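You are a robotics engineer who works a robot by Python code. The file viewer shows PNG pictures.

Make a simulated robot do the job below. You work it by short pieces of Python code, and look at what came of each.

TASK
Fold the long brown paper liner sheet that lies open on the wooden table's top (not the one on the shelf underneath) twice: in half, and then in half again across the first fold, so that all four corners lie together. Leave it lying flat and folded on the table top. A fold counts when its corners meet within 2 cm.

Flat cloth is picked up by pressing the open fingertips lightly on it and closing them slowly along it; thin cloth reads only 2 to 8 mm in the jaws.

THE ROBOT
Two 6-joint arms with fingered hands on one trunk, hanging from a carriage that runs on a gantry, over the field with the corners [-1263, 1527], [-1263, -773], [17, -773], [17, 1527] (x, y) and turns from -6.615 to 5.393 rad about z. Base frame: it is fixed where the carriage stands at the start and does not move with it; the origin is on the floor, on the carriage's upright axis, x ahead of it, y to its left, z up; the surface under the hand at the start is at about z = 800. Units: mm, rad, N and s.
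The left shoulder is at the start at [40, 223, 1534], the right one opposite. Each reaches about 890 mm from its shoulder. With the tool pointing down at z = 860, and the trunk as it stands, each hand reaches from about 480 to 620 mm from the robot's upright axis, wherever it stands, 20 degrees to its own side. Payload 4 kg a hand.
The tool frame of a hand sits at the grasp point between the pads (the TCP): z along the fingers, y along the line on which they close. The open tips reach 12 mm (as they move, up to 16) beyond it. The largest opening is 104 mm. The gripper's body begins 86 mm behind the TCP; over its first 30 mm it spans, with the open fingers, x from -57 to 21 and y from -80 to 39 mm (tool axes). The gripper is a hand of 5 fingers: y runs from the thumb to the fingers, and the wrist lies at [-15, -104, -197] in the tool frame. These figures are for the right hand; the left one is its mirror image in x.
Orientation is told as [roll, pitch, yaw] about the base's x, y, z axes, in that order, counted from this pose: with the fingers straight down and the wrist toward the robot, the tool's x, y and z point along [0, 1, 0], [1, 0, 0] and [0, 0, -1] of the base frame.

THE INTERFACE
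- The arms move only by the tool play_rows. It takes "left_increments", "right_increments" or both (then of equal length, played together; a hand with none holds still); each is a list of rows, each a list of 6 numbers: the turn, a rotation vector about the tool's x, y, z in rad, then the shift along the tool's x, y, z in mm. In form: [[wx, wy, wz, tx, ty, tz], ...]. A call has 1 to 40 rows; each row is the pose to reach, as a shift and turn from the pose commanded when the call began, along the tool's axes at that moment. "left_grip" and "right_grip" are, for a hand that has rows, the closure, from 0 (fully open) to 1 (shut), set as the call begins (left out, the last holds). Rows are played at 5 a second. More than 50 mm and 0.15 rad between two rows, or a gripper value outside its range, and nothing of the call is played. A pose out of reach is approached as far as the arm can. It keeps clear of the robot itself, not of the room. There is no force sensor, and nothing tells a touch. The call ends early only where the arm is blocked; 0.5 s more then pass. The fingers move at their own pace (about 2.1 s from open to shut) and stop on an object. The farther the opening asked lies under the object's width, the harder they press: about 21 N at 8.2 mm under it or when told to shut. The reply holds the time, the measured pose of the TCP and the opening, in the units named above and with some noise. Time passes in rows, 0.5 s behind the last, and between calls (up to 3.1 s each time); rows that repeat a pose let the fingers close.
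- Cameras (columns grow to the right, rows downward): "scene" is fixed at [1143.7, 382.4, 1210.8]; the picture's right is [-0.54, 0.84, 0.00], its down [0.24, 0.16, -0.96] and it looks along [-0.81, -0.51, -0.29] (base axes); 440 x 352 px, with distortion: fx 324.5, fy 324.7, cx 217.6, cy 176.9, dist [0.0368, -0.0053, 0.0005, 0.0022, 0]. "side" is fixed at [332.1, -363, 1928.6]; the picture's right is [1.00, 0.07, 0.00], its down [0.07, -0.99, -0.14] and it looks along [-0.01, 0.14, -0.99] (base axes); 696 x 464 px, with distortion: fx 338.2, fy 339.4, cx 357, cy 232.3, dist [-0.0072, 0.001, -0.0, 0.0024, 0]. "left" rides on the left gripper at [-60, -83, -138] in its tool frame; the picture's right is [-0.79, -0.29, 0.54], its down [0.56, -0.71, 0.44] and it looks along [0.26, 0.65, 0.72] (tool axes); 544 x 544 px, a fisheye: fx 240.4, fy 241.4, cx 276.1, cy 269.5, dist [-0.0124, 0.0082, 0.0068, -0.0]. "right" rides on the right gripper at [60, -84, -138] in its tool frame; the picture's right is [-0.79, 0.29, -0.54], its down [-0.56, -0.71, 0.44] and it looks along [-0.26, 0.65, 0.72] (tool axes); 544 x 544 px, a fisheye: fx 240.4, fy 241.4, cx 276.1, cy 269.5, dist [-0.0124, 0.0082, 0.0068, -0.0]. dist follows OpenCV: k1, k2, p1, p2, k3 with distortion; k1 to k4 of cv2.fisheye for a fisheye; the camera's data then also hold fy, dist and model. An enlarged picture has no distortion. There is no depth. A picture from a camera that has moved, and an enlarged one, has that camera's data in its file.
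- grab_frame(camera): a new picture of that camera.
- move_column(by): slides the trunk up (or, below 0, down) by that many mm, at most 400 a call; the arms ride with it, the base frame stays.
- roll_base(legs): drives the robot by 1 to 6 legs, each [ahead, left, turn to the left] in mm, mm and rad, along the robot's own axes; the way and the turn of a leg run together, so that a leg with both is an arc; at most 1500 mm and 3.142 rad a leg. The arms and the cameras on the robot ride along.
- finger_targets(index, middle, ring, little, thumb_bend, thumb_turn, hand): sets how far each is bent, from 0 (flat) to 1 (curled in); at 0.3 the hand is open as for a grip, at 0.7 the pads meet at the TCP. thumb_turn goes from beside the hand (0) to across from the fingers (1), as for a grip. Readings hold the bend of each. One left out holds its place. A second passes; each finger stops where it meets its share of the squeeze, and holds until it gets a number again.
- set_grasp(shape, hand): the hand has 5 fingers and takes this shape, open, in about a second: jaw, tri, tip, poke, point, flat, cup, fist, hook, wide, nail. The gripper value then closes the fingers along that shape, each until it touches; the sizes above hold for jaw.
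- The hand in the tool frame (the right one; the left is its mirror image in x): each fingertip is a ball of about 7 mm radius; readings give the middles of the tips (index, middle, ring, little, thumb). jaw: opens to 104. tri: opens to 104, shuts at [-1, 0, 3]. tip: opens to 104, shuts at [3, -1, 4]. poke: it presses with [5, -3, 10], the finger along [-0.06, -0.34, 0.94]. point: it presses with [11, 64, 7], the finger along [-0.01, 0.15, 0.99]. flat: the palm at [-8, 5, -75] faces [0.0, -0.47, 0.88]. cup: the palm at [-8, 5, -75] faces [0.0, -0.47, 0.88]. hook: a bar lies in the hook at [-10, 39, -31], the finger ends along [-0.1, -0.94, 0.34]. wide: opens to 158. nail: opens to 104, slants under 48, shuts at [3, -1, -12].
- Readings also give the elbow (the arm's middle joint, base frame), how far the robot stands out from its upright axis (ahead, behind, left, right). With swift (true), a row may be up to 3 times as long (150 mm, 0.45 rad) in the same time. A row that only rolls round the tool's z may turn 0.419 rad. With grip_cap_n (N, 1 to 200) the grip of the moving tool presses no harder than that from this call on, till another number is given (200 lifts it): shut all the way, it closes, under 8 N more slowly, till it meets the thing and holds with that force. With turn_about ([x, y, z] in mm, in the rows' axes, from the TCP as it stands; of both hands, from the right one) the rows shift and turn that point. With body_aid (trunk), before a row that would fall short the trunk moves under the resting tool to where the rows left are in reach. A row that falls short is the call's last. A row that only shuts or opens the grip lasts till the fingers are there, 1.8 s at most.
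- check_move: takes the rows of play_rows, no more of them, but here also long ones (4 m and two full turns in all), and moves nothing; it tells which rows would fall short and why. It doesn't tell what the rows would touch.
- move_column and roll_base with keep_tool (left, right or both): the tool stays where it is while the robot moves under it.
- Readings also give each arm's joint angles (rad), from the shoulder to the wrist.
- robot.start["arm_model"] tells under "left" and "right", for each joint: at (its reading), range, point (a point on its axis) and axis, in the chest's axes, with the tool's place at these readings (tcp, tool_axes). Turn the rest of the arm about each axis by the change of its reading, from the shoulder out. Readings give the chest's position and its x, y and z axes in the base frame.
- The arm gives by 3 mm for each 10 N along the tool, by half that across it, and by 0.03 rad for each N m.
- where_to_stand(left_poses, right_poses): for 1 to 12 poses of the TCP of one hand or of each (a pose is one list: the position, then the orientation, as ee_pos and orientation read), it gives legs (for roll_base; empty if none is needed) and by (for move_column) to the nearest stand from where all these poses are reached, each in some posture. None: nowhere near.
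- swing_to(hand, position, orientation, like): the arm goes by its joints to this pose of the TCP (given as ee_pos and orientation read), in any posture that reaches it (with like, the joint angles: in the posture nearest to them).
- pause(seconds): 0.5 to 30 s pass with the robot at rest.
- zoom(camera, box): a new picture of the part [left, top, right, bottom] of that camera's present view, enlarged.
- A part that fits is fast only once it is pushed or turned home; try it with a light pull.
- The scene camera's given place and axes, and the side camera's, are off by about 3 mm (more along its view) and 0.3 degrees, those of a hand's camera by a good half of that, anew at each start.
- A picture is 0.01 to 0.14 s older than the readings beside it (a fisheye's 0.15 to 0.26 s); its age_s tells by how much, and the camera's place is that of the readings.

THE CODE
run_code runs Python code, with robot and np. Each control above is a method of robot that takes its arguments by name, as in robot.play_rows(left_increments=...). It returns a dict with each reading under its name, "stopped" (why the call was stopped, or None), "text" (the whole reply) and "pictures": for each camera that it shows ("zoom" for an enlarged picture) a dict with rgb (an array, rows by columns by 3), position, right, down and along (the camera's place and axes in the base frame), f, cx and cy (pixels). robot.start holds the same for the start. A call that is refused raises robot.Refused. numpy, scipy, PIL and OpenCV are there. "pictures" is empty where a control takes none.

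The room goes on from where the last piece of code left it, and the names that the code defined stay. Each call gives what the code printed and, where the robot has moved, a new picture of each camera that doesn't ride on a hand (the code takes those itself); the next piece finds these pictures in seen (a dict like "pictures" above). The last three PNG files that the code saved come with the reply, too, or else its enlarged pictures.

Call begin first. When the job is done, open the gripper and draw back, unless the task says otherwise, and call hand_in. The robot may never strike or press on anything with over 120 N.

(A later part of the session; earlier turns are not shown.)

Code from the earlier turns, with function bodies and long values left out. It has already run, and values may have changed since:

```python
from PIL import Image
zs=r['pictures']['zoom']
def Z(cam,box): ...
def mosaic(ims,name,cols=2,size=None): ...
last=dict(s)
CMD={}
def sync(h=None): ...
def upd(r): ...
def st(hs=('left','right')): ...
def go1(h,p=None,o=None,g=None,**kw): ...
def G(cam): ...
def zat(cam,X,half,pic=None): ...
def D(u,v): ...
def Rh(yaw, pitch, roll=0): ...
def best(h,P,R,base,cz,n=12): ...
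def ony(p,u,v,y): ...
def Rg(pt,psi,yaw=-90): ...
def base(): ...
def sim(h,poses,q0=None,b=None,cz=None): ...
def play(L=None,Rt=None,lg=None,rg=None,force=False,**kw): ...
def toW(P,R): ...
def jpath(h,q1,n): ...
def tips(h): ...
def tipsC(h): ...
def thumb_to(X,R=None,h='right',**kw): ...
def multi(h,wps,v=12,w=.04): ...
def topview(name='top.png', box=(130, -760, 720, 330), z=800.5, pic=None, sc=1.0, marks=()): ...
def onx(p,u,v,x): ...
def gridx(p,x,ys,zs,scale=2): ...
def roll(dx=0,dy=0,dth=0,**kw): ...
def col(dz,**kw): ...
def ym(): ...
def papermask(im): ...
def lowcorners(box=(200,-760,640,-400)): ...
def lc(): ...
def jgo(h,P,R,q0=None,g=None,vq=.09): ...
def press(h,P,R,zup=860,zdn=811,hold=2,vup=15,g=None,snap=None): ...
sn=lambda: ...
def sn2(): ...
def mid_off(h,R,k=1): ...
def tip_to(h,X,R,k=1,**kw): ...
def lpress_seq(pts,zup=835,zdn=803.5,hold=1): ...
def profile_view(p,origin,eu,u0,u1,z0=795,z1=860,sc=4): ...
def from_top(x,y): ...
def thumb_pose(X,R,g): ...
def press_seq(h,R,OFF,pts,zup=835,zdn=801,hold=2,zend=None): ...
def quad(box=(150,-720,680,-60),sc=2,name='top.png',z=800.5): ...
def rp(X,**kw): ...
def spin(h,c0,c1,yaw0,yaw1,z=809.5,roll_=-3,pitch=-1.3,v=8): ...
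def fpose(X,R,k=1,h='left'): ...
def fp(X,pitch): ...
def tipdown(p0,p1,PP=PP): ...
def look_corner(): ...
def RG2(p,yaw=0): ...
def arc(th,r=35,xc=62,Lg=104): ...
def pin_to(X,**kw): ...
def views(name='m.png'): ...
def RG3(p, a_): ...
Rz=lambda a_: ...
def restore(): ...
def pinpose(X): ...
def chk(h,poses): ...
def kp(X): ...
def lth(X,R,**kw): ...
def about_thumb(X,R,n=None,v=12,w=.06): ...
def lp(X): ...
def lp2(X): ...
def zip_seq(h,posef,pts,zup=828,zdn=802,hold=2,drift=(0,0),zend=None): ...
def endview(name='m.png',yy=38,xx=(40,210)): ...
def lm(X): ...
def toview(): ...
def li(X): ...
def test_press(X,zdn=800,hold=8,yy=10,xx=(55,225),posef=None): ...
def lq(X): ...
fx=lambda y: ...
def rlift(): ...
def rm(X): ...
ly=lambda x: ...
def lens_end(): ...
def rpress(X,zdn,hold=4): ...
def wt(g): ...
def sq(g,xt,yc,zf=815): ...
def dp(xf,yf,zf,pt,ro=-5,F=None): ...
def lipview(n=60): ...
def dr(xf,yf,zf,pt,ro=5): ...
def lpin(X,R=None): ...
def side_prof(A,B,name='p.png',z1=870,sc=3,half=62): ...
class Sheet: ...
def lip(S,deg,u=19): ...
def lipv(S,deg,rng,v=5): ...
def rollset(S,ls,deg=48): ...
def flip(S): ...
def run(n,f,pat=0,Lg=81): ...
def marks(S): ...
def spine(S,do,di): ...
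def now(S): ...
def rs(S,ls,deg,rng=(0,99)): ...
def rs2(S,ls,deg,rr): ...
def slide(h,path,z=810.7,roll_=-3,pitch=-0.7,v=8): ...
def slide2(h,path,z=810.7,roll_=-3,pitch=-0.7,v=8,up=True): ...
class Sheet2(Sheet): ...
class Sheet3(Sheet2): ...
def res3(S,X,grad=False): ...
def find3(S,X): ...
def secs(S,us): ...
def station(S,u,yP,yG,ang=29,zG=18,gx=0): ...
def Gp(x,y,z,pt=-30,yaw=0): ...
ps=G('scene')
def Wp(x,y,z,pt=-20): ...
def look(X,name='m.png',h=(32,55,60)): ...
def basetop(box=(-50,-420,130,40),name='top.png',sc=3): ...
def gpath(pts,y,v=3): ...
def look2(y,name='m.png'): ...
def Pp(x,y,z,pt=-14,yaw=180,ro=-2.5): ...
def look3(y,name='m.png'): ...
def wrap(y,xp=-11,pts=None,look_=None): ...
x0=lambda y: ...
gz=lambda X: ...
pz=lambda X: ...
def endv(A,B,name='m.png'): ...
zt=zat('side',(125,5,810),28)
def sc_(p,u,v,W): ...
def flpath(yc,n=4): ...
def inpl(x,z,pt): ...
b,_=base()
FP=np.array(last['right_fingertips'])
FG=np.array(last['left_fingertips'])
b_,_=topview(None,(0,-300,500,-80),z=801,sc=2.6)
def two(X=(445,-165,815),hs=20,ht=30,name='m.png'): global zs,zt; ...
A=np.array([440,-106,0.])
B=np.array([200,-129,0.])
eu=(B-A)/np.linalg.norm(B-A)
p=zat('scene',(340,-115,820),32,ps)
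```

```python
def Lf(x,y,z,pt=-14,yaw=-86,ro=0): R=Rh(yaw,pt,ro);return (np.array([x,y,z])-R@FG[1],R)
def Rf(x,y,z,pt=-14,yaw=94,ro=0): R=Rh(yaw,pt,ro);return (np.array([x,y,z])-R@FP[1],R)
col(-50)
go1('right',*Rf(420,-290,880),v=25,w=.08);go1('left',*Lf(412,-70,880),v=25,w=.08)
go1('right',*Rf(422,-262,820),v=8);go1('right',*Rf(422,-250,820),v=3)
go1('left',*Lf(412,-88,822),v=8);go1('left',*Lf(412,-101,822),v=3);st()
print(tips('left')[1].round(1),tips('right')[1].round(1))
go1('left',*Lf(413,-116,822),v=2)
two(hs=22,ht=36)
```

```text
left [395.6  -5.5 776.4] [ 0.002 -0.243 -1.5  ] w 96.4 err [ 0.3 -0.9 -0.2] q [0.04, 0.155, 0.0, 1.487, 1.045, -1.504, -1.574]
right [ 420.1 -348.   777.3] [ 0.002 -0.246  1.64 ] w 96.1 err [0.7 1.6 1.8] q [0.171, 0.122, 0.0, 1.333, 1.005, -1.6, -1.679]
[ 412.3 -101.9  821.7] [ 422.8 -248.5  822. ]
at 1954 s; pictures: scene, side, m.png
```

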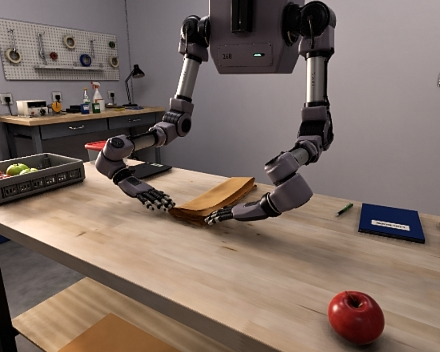

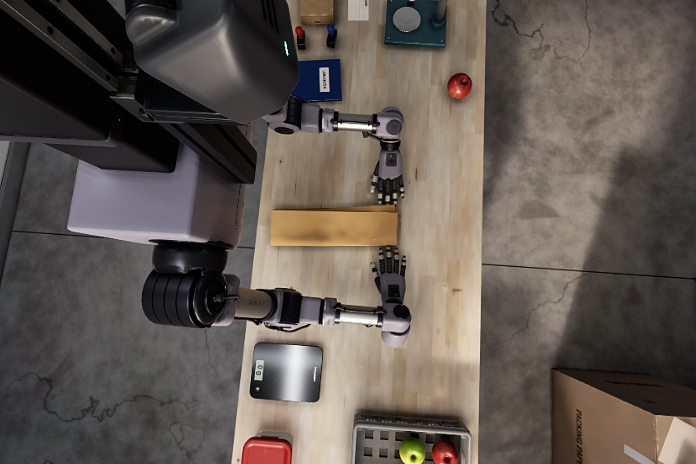

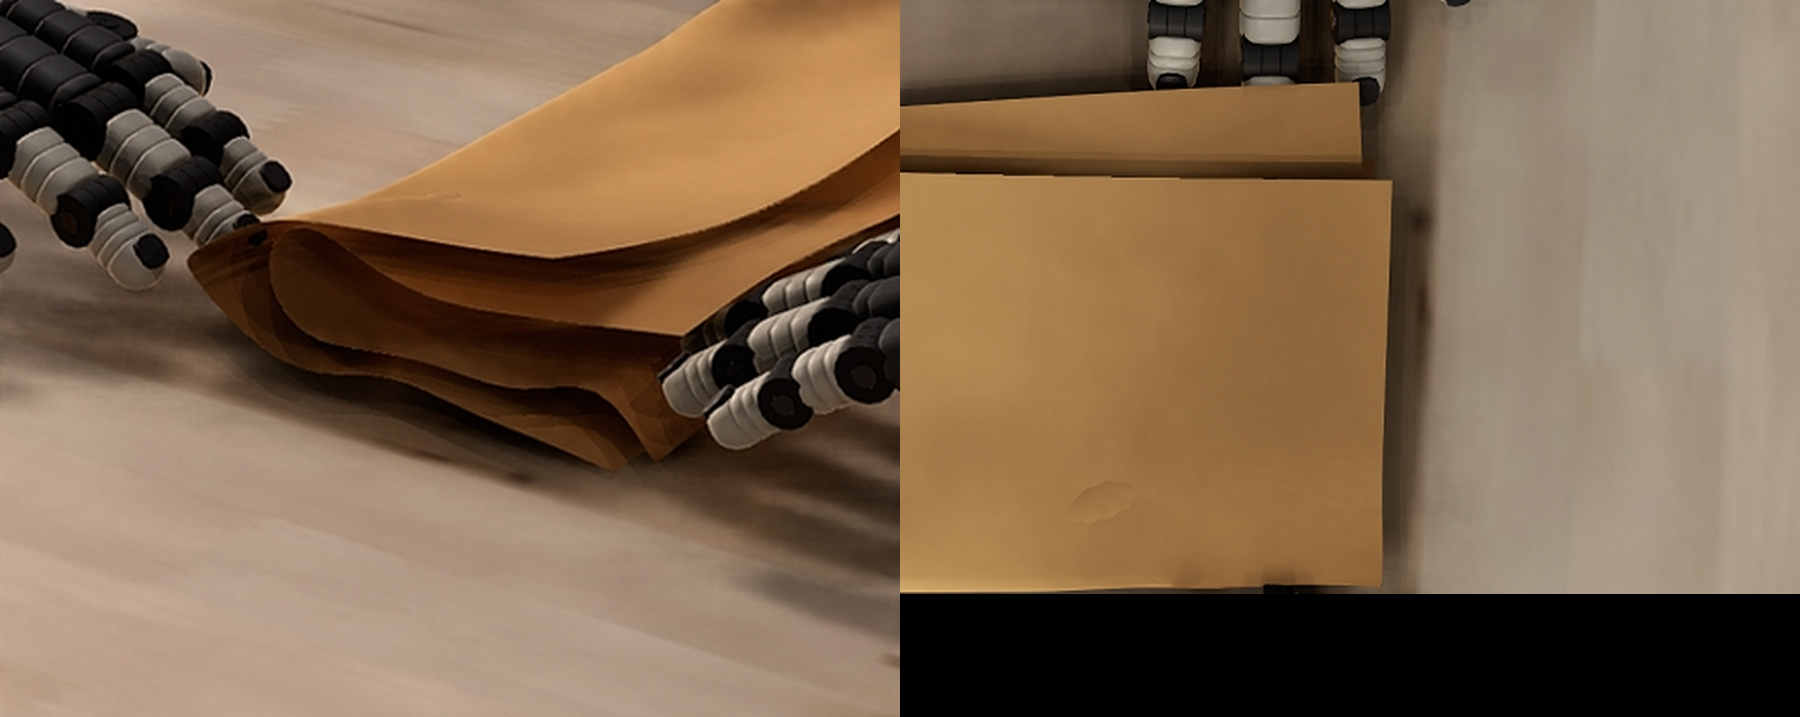

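```python
go1('right',*Rf(422,-256,820),v=3);go1('right',*Rf(422,-254,813),v=3);go1('right',*Rf(422,-251,813),v=2)
go1('left',*Lf(413,-114,813),v=3);go1('left',*Lf(414,-130,813),v=2)
print(tips('left')[1].round(1),tips('right')[1].round(1))
two(hs=22,ht=40)
```

```text
[ 414.5 -129.9  812.1] [ 422.7 -249.1  815.2]
at 1960 s; pictures: scene, side, m.png
```

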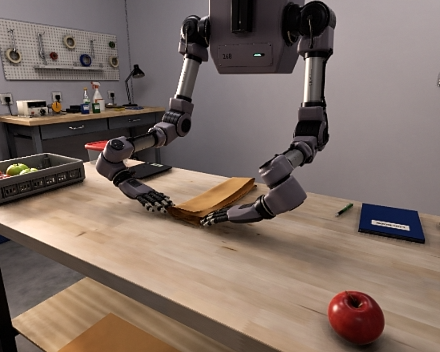

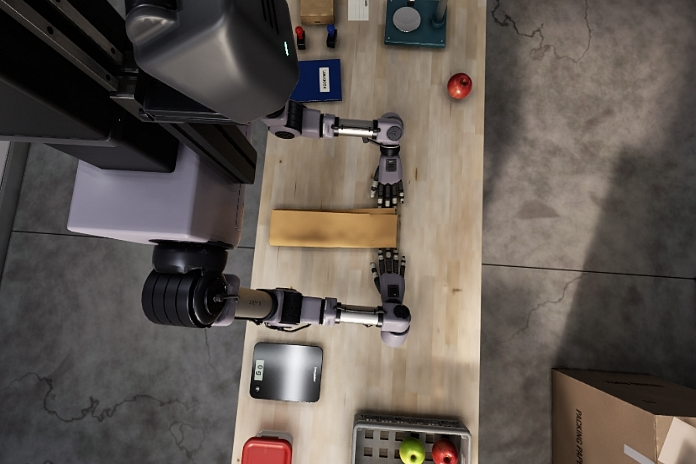

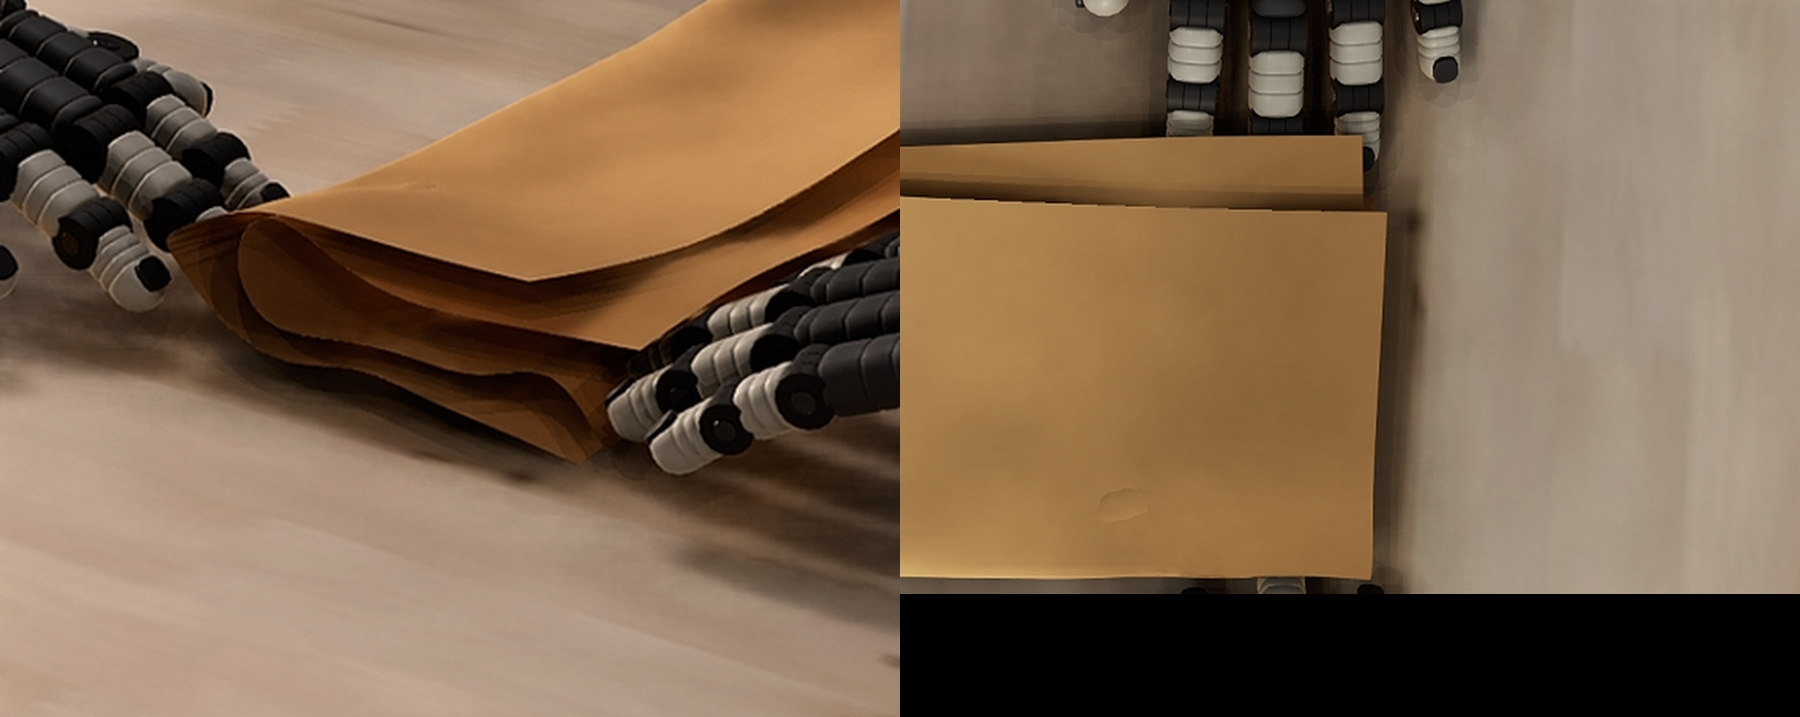

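```python
go1('left',*Lf(412,-85,815),v=4);go1('right',*Rf(424,-290,812),v=4)
two(hs=22,ht=40)
def endp(x=452,y0=-275,y1=-95,name='p1.png',sc=7):
    p=zat('scene',(x,(y0+y1)/2,820),34,ps);im=profile_view(p,(x,0,0),np.array([0,1.,0]),y0,y1,790,865,sc)
    if name: Image.fromarray(im).save(name)
    return im
endp(451)
b_,_=topview(None,(250,-290,490,-80),z=801,sc=3.5);Image.fromarray(b_).save('t1.png')
```

```text
at 1965 s; pictures: scene, side, m.png, p1.png, t1.png
```

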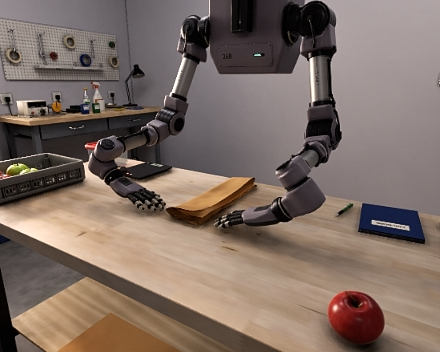

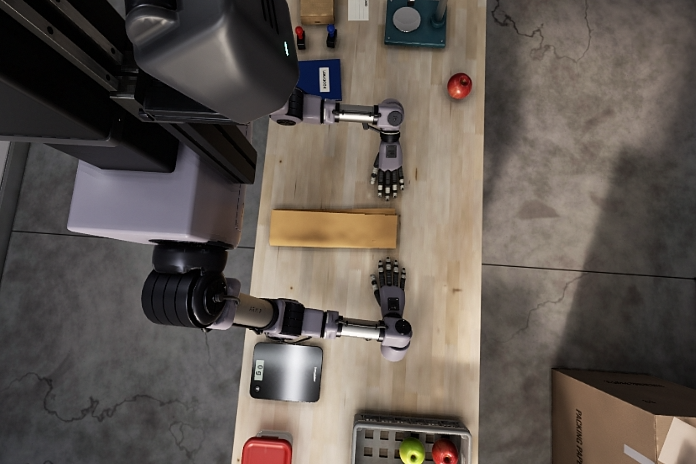

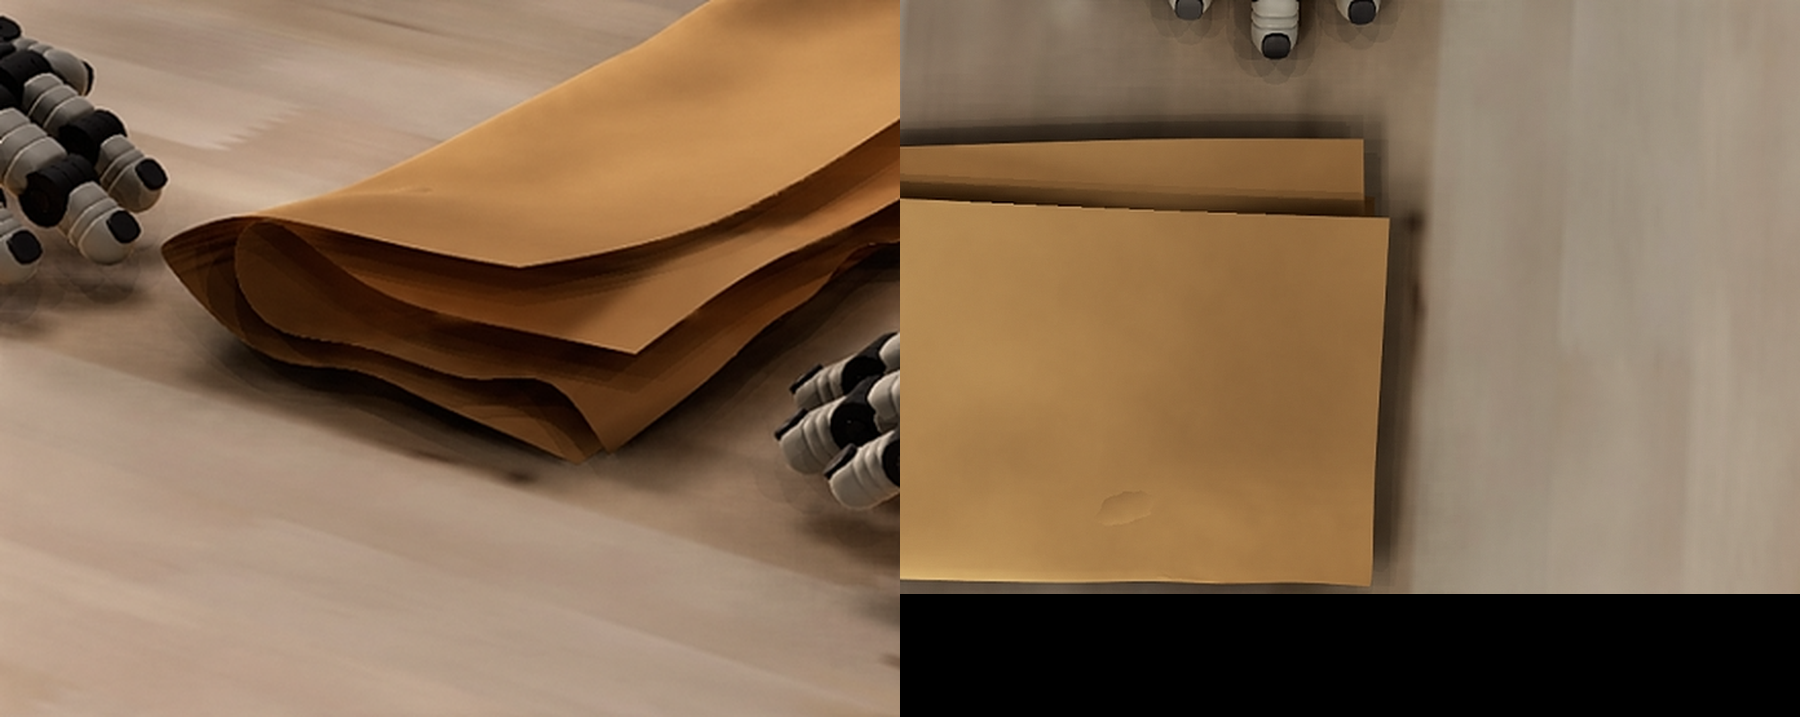

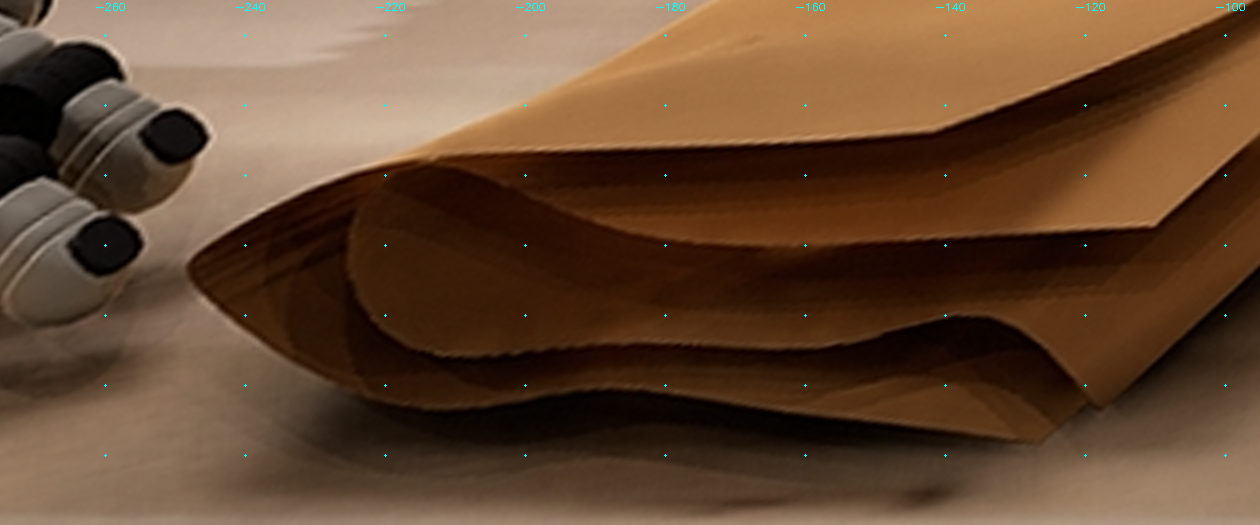

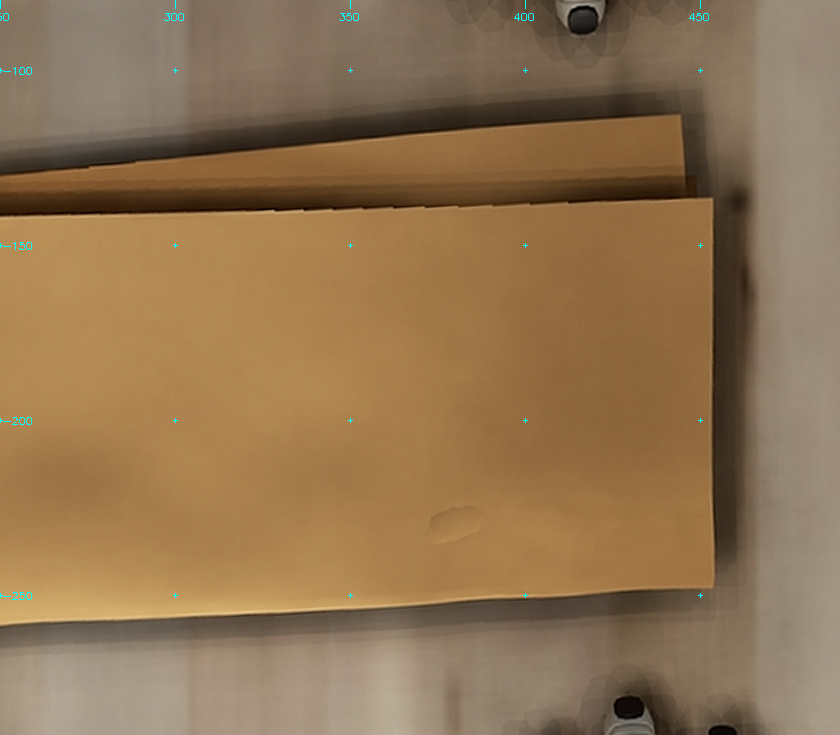

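```python
go1('left',*Lf(410,-85,838,yaw=-88),v=6);go1('left',*Lf(410,-126,835,yaw=-88),v=5);go1('left',*Lf(410,-156,822,yaw=-88),v=4);go1('left',*Lf(410,-158,803.5,yaw=-88),v=3)
go1('right',*Rf(424,-290,862,pt=-8,yaw=92),v=10)
two(hs=22,ht=40)
b_,_=topview(None,(250,-290,490,-80),z=801,sc=3.5);mosaic([b_,endp(451,name=None,sc=5)],'t1.png',2)
```

```text
at 1975 s; pictures: scene, side, m.png, t1.png
```

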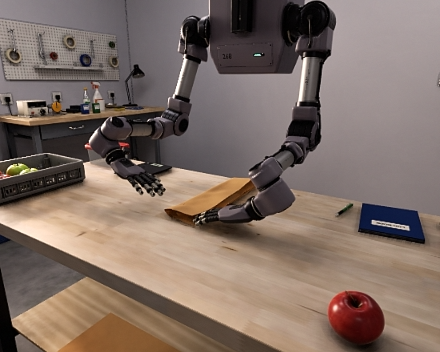

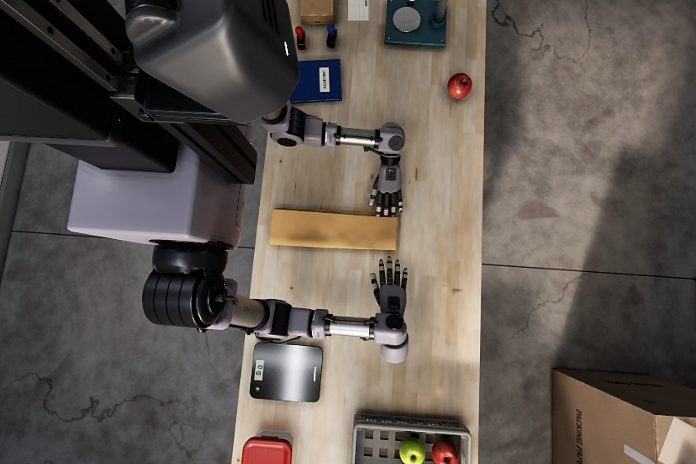

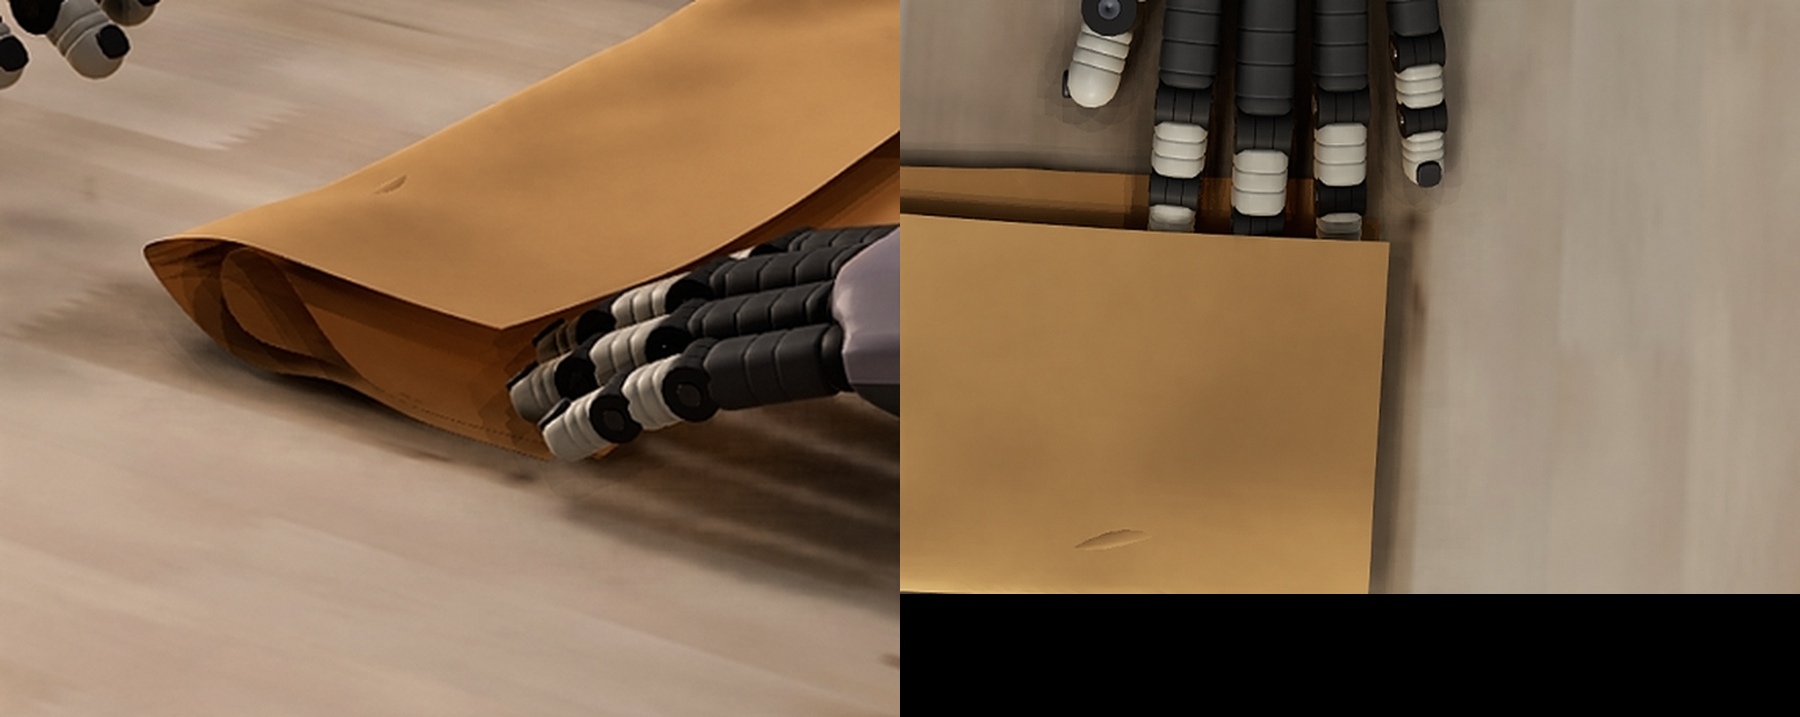

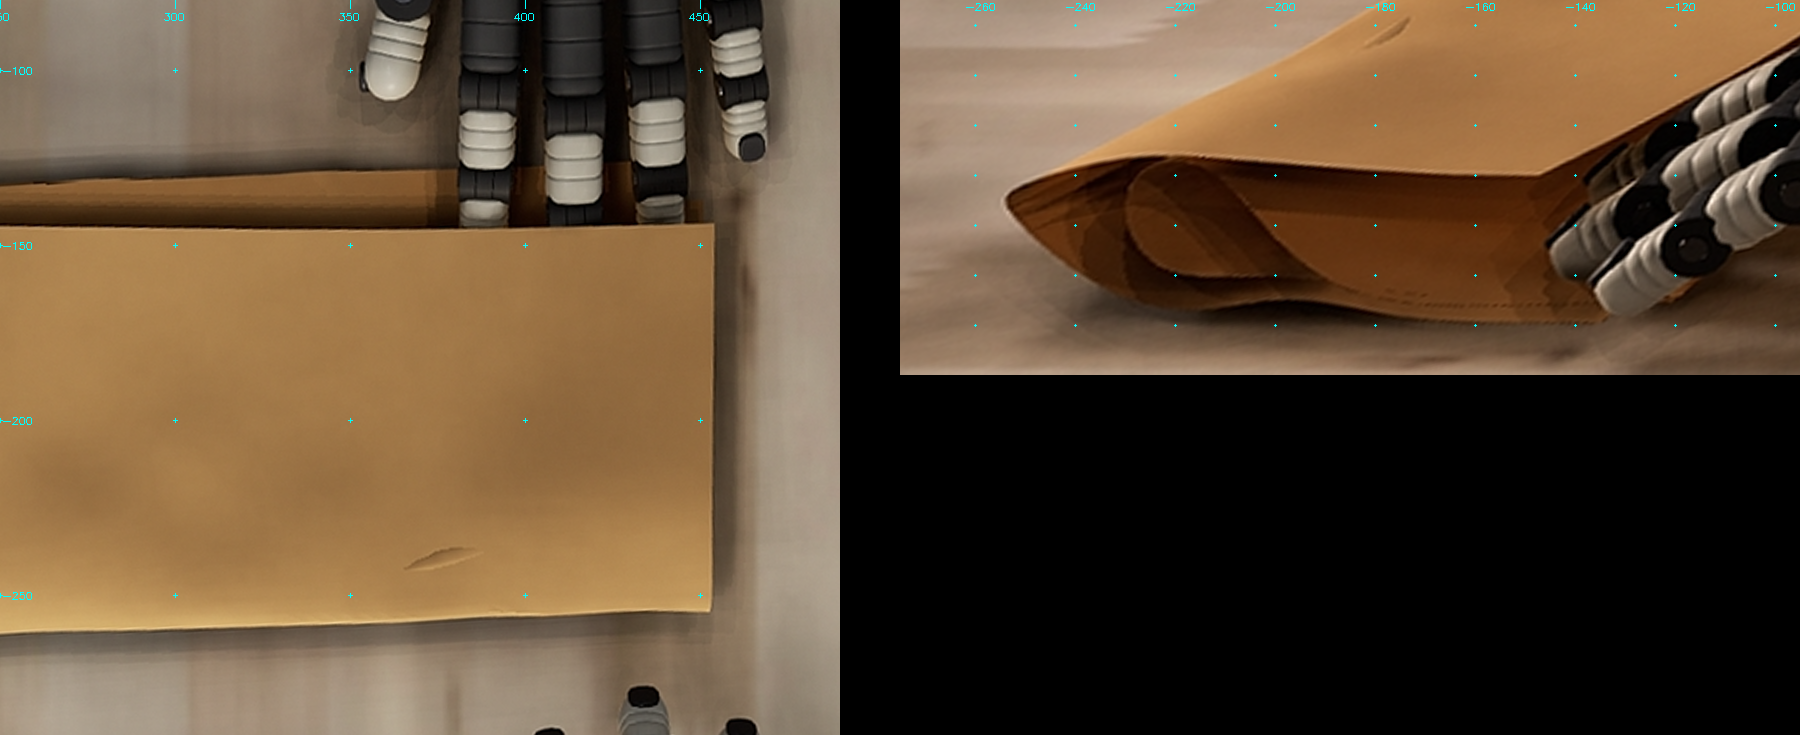

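```python
rz=lambda X:Rf(X[0],X[1],X[2],pt=-8,yaw=92)
go1('right',*rz((285,-241,862)),v=15)
zip_seq('right',rz,[(285,-241),(322,-238),(358,-235),(392,-233),(424,-231)],zup=843,zdn=801,zend=0)
print(tips('right')[:3].round(1).tolist())
b_,_=topview(None,(250,-290,490,-80),z=801,sc=3.5);mosaic([b_,endp(451,name=None,sc=5)],'t1.png',2)
go1('right',*rz((424,-231,830)),v=4);go1('right',*rz((424,-250,865)),v=8)
b_,_=topview(None,(250,-290,490,-80),z=801,sc=3.5);mosaic([b_,endp(451,name=None,sc=5)],'t2.png',2)
```

```text
[[400.3, -242.7, 809.7], [424.9, -230.0, 808.9], [450.1, -239.6, 809.8]]
at 1998 s; pictures: scene, side, t1.png, t2.png
```

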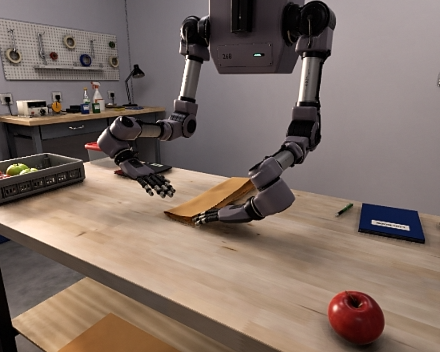

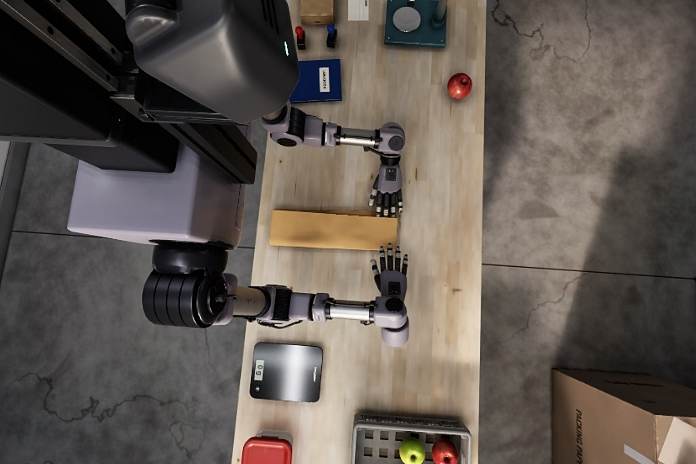

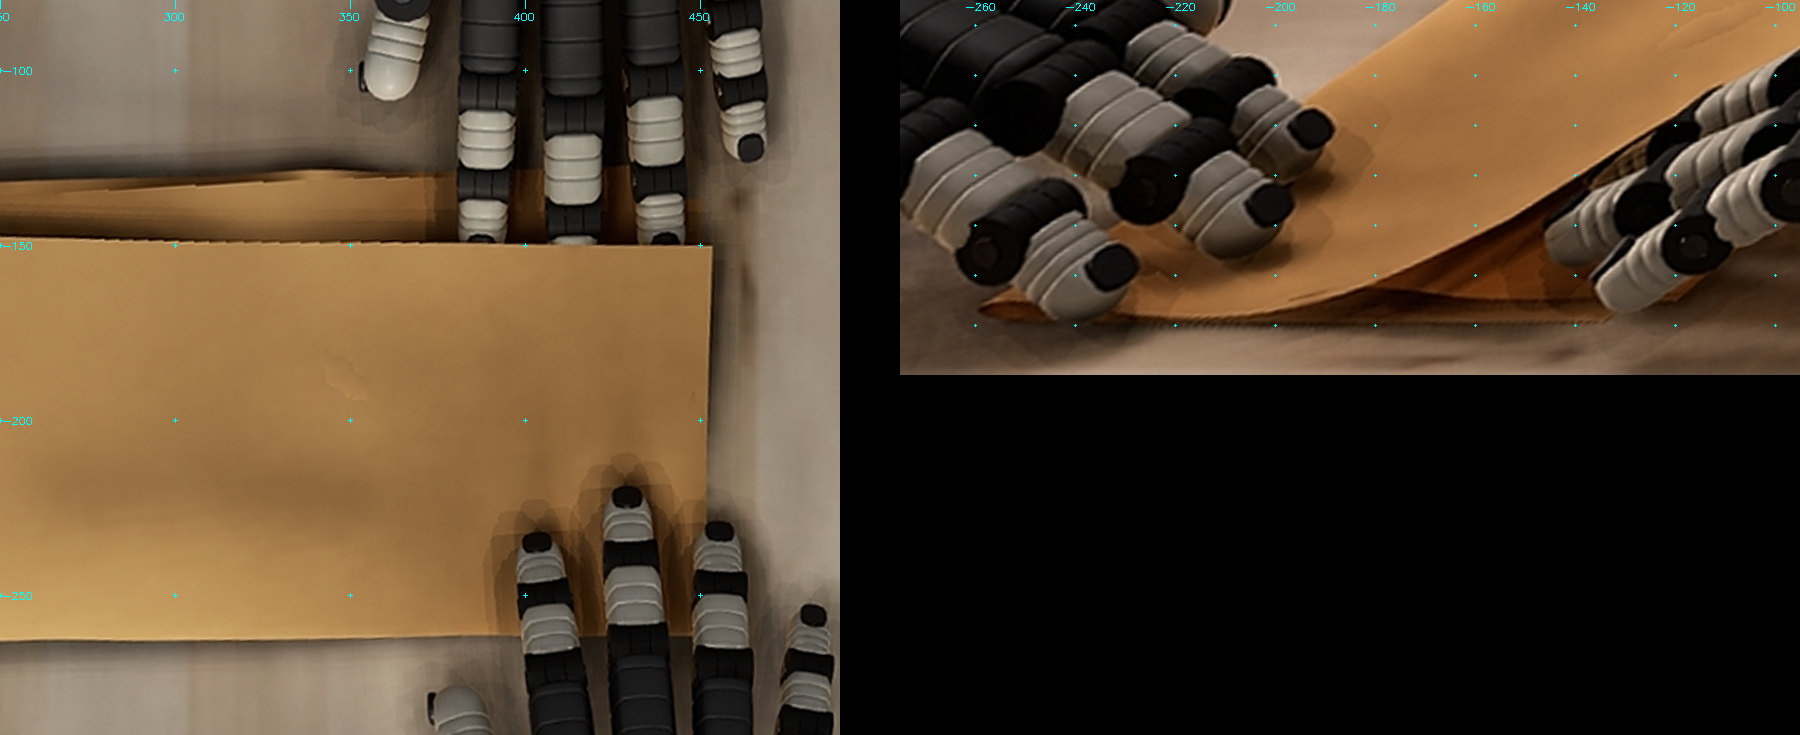

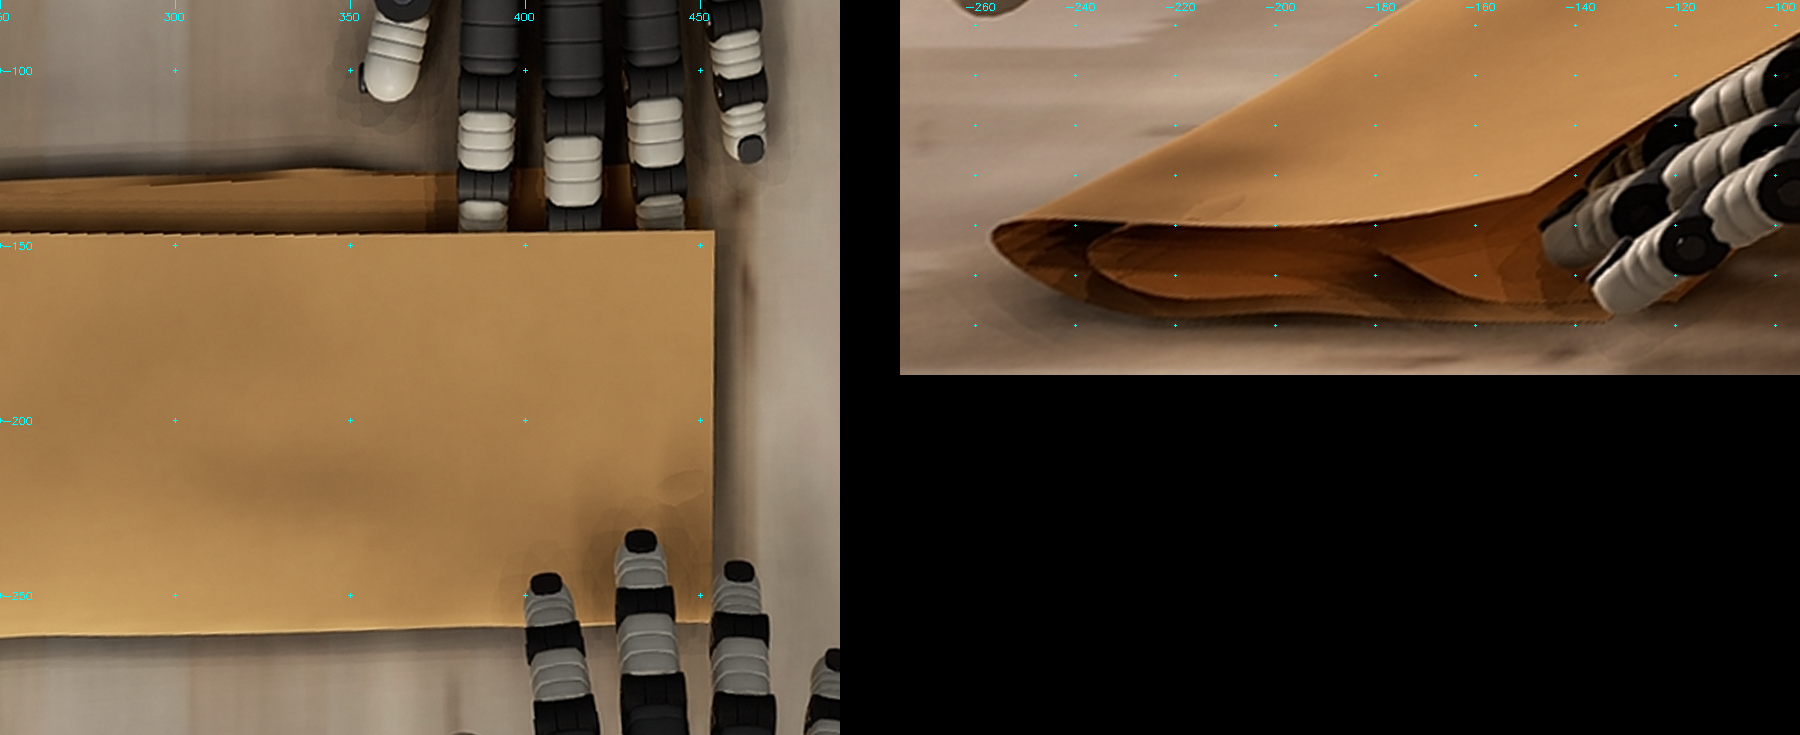

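```python
st()
print(tips('left')); print(tips('right'))
```

```text
left [397.  -62.7 761. ] [ 0.002 -0.263 -1.542] w 96.4 err [ 0.3 -1.6  2.9] q [0.07, 0.019, 0.0, 1.408, 0.93, -1.497, -1.632]
right [ 416.7 -352.   831.6] [-0.004 -0.14   1.608] w 0.0 err [-1.4  1.6  0.5] q [0.096, 0.101, 0.0, 1.644, 0.897, -1.702, -1.468]
[[ 383.9369603  -149.19329638  808.99871535]
 [ 409.85211132 -159.47582642  807.67036163]
 [ 434.57318276 -149.82994516  811.22079841]
 [ 458.32912936 -124.3768868   815.4795331 ]
 [ 357.41759872 -105.34770571  820.75999252]]
[[ 398.07375103 -260.13085906  868.91197921]
 [ 422.92026283 -249.72949303  866.20782764]
 [ 447.88793688 -256.87545093  869.00792373]
 [ 472.73354675 -280.48633918  878.1720727 ]
 [ 375.28654415 -303.63032739  885.42862106]]
at 1998 s; pictures: none, as the robot has not moved
```

```python
endp(x=451,name='p1.png')
two((445,-185,815),hs=22,ht=32)
im,raw=topview('top.png',box=(-40,-360,520,-40),z=801,sc=1.8)
```

```text
at 1998 s; pictures: p1.png, m.png, top.png
```

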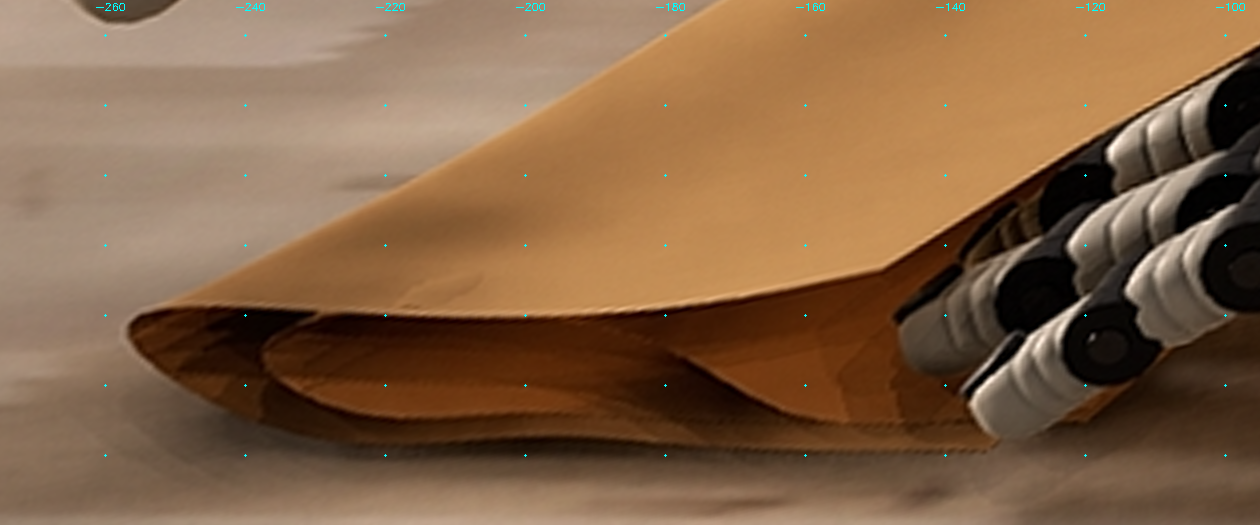

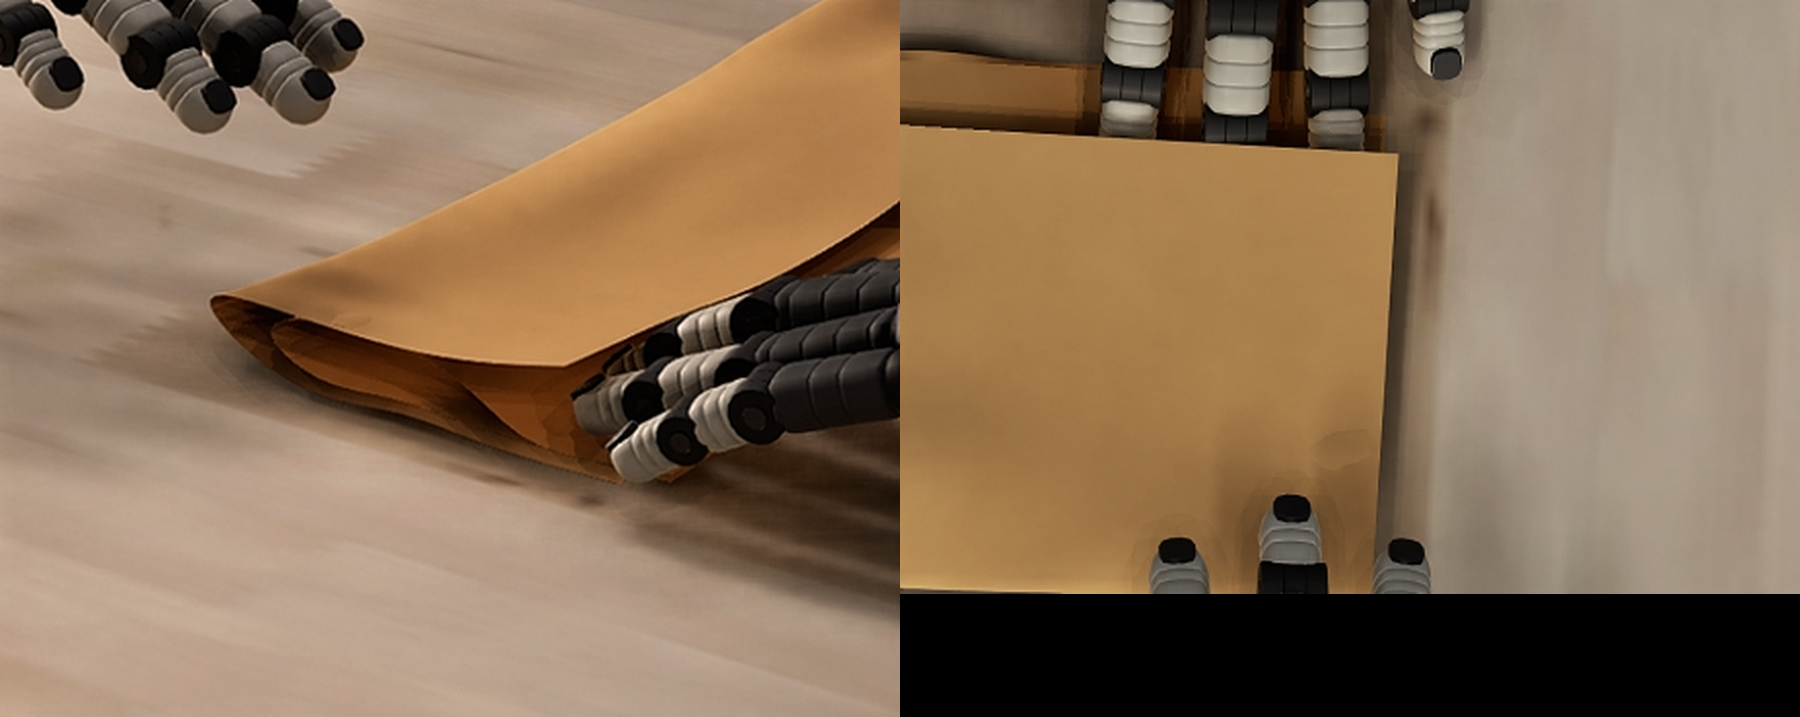

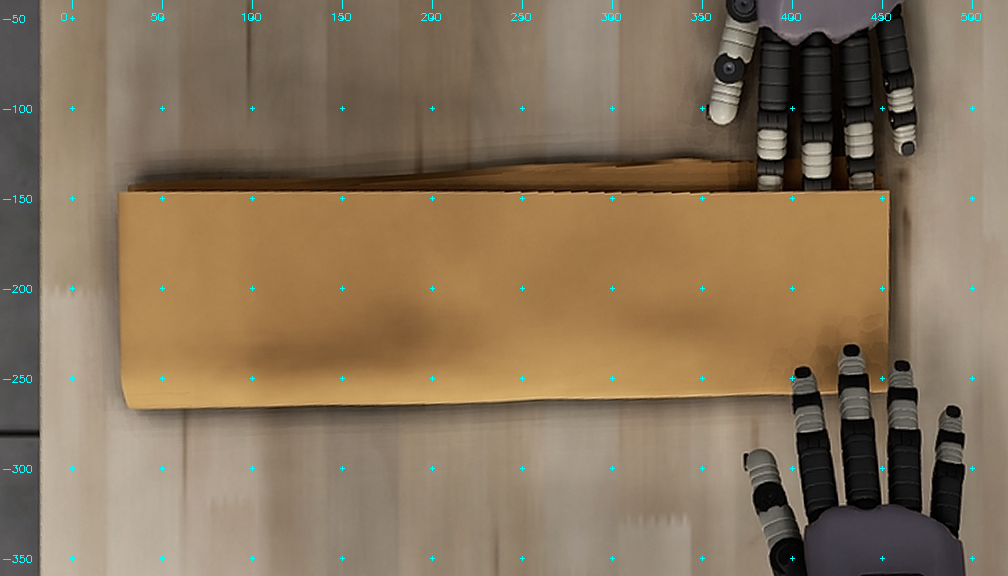

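```python
A=Lf(410,-158,813,yaw=-88);B=Lf(320,-160,813,yaw=-88)
print(chk('left',[A,B,Lf(320,-180,803.5,yaw=-88),Lf(320,-150,803.5,yaw=-88)]))
```

```text
every row is in reach
left fingertips at the last pose, as now bent (base frame): [[294.0, -140.0, 804.0], [319.0, -150.0, 803.0], [344.0, -141.0, 807.0], [367.0, -114.0, 811.0], [267.0, -97.0, 817.0]]
at 1998 s; pictures: scene, side
```

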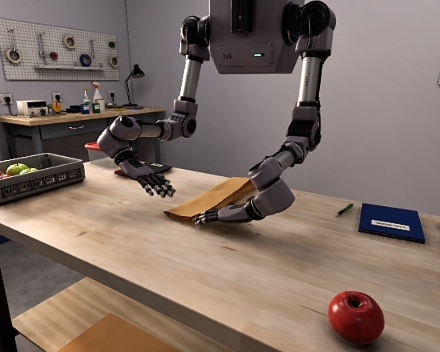

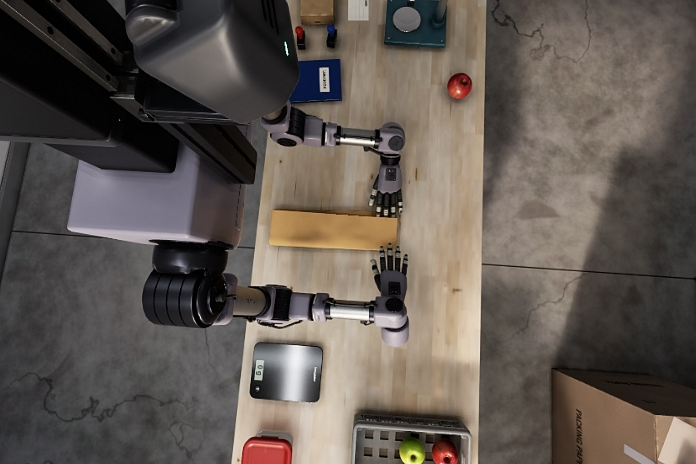

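```python
go1('left',*Lf(410,-158,818,yaw=-88),v=4)
a=endp(x=451,name=None,sc=5)
go1('left',*Lf(320,-158,820,yaw=-88),v=10)
b=endp(x=451,name=None,sc=5)
Image.fromarray(np.vstack([a,b])).save('p1.png')
two((445,-185,815),hs=22,ht=32)
im,raw=topview('top.png',box=(-40,-360,520,-40),z=801,sc=1.8)
```

```text
at 2002 s; pictures: scene, side, p1.png, m.png, top.png
```

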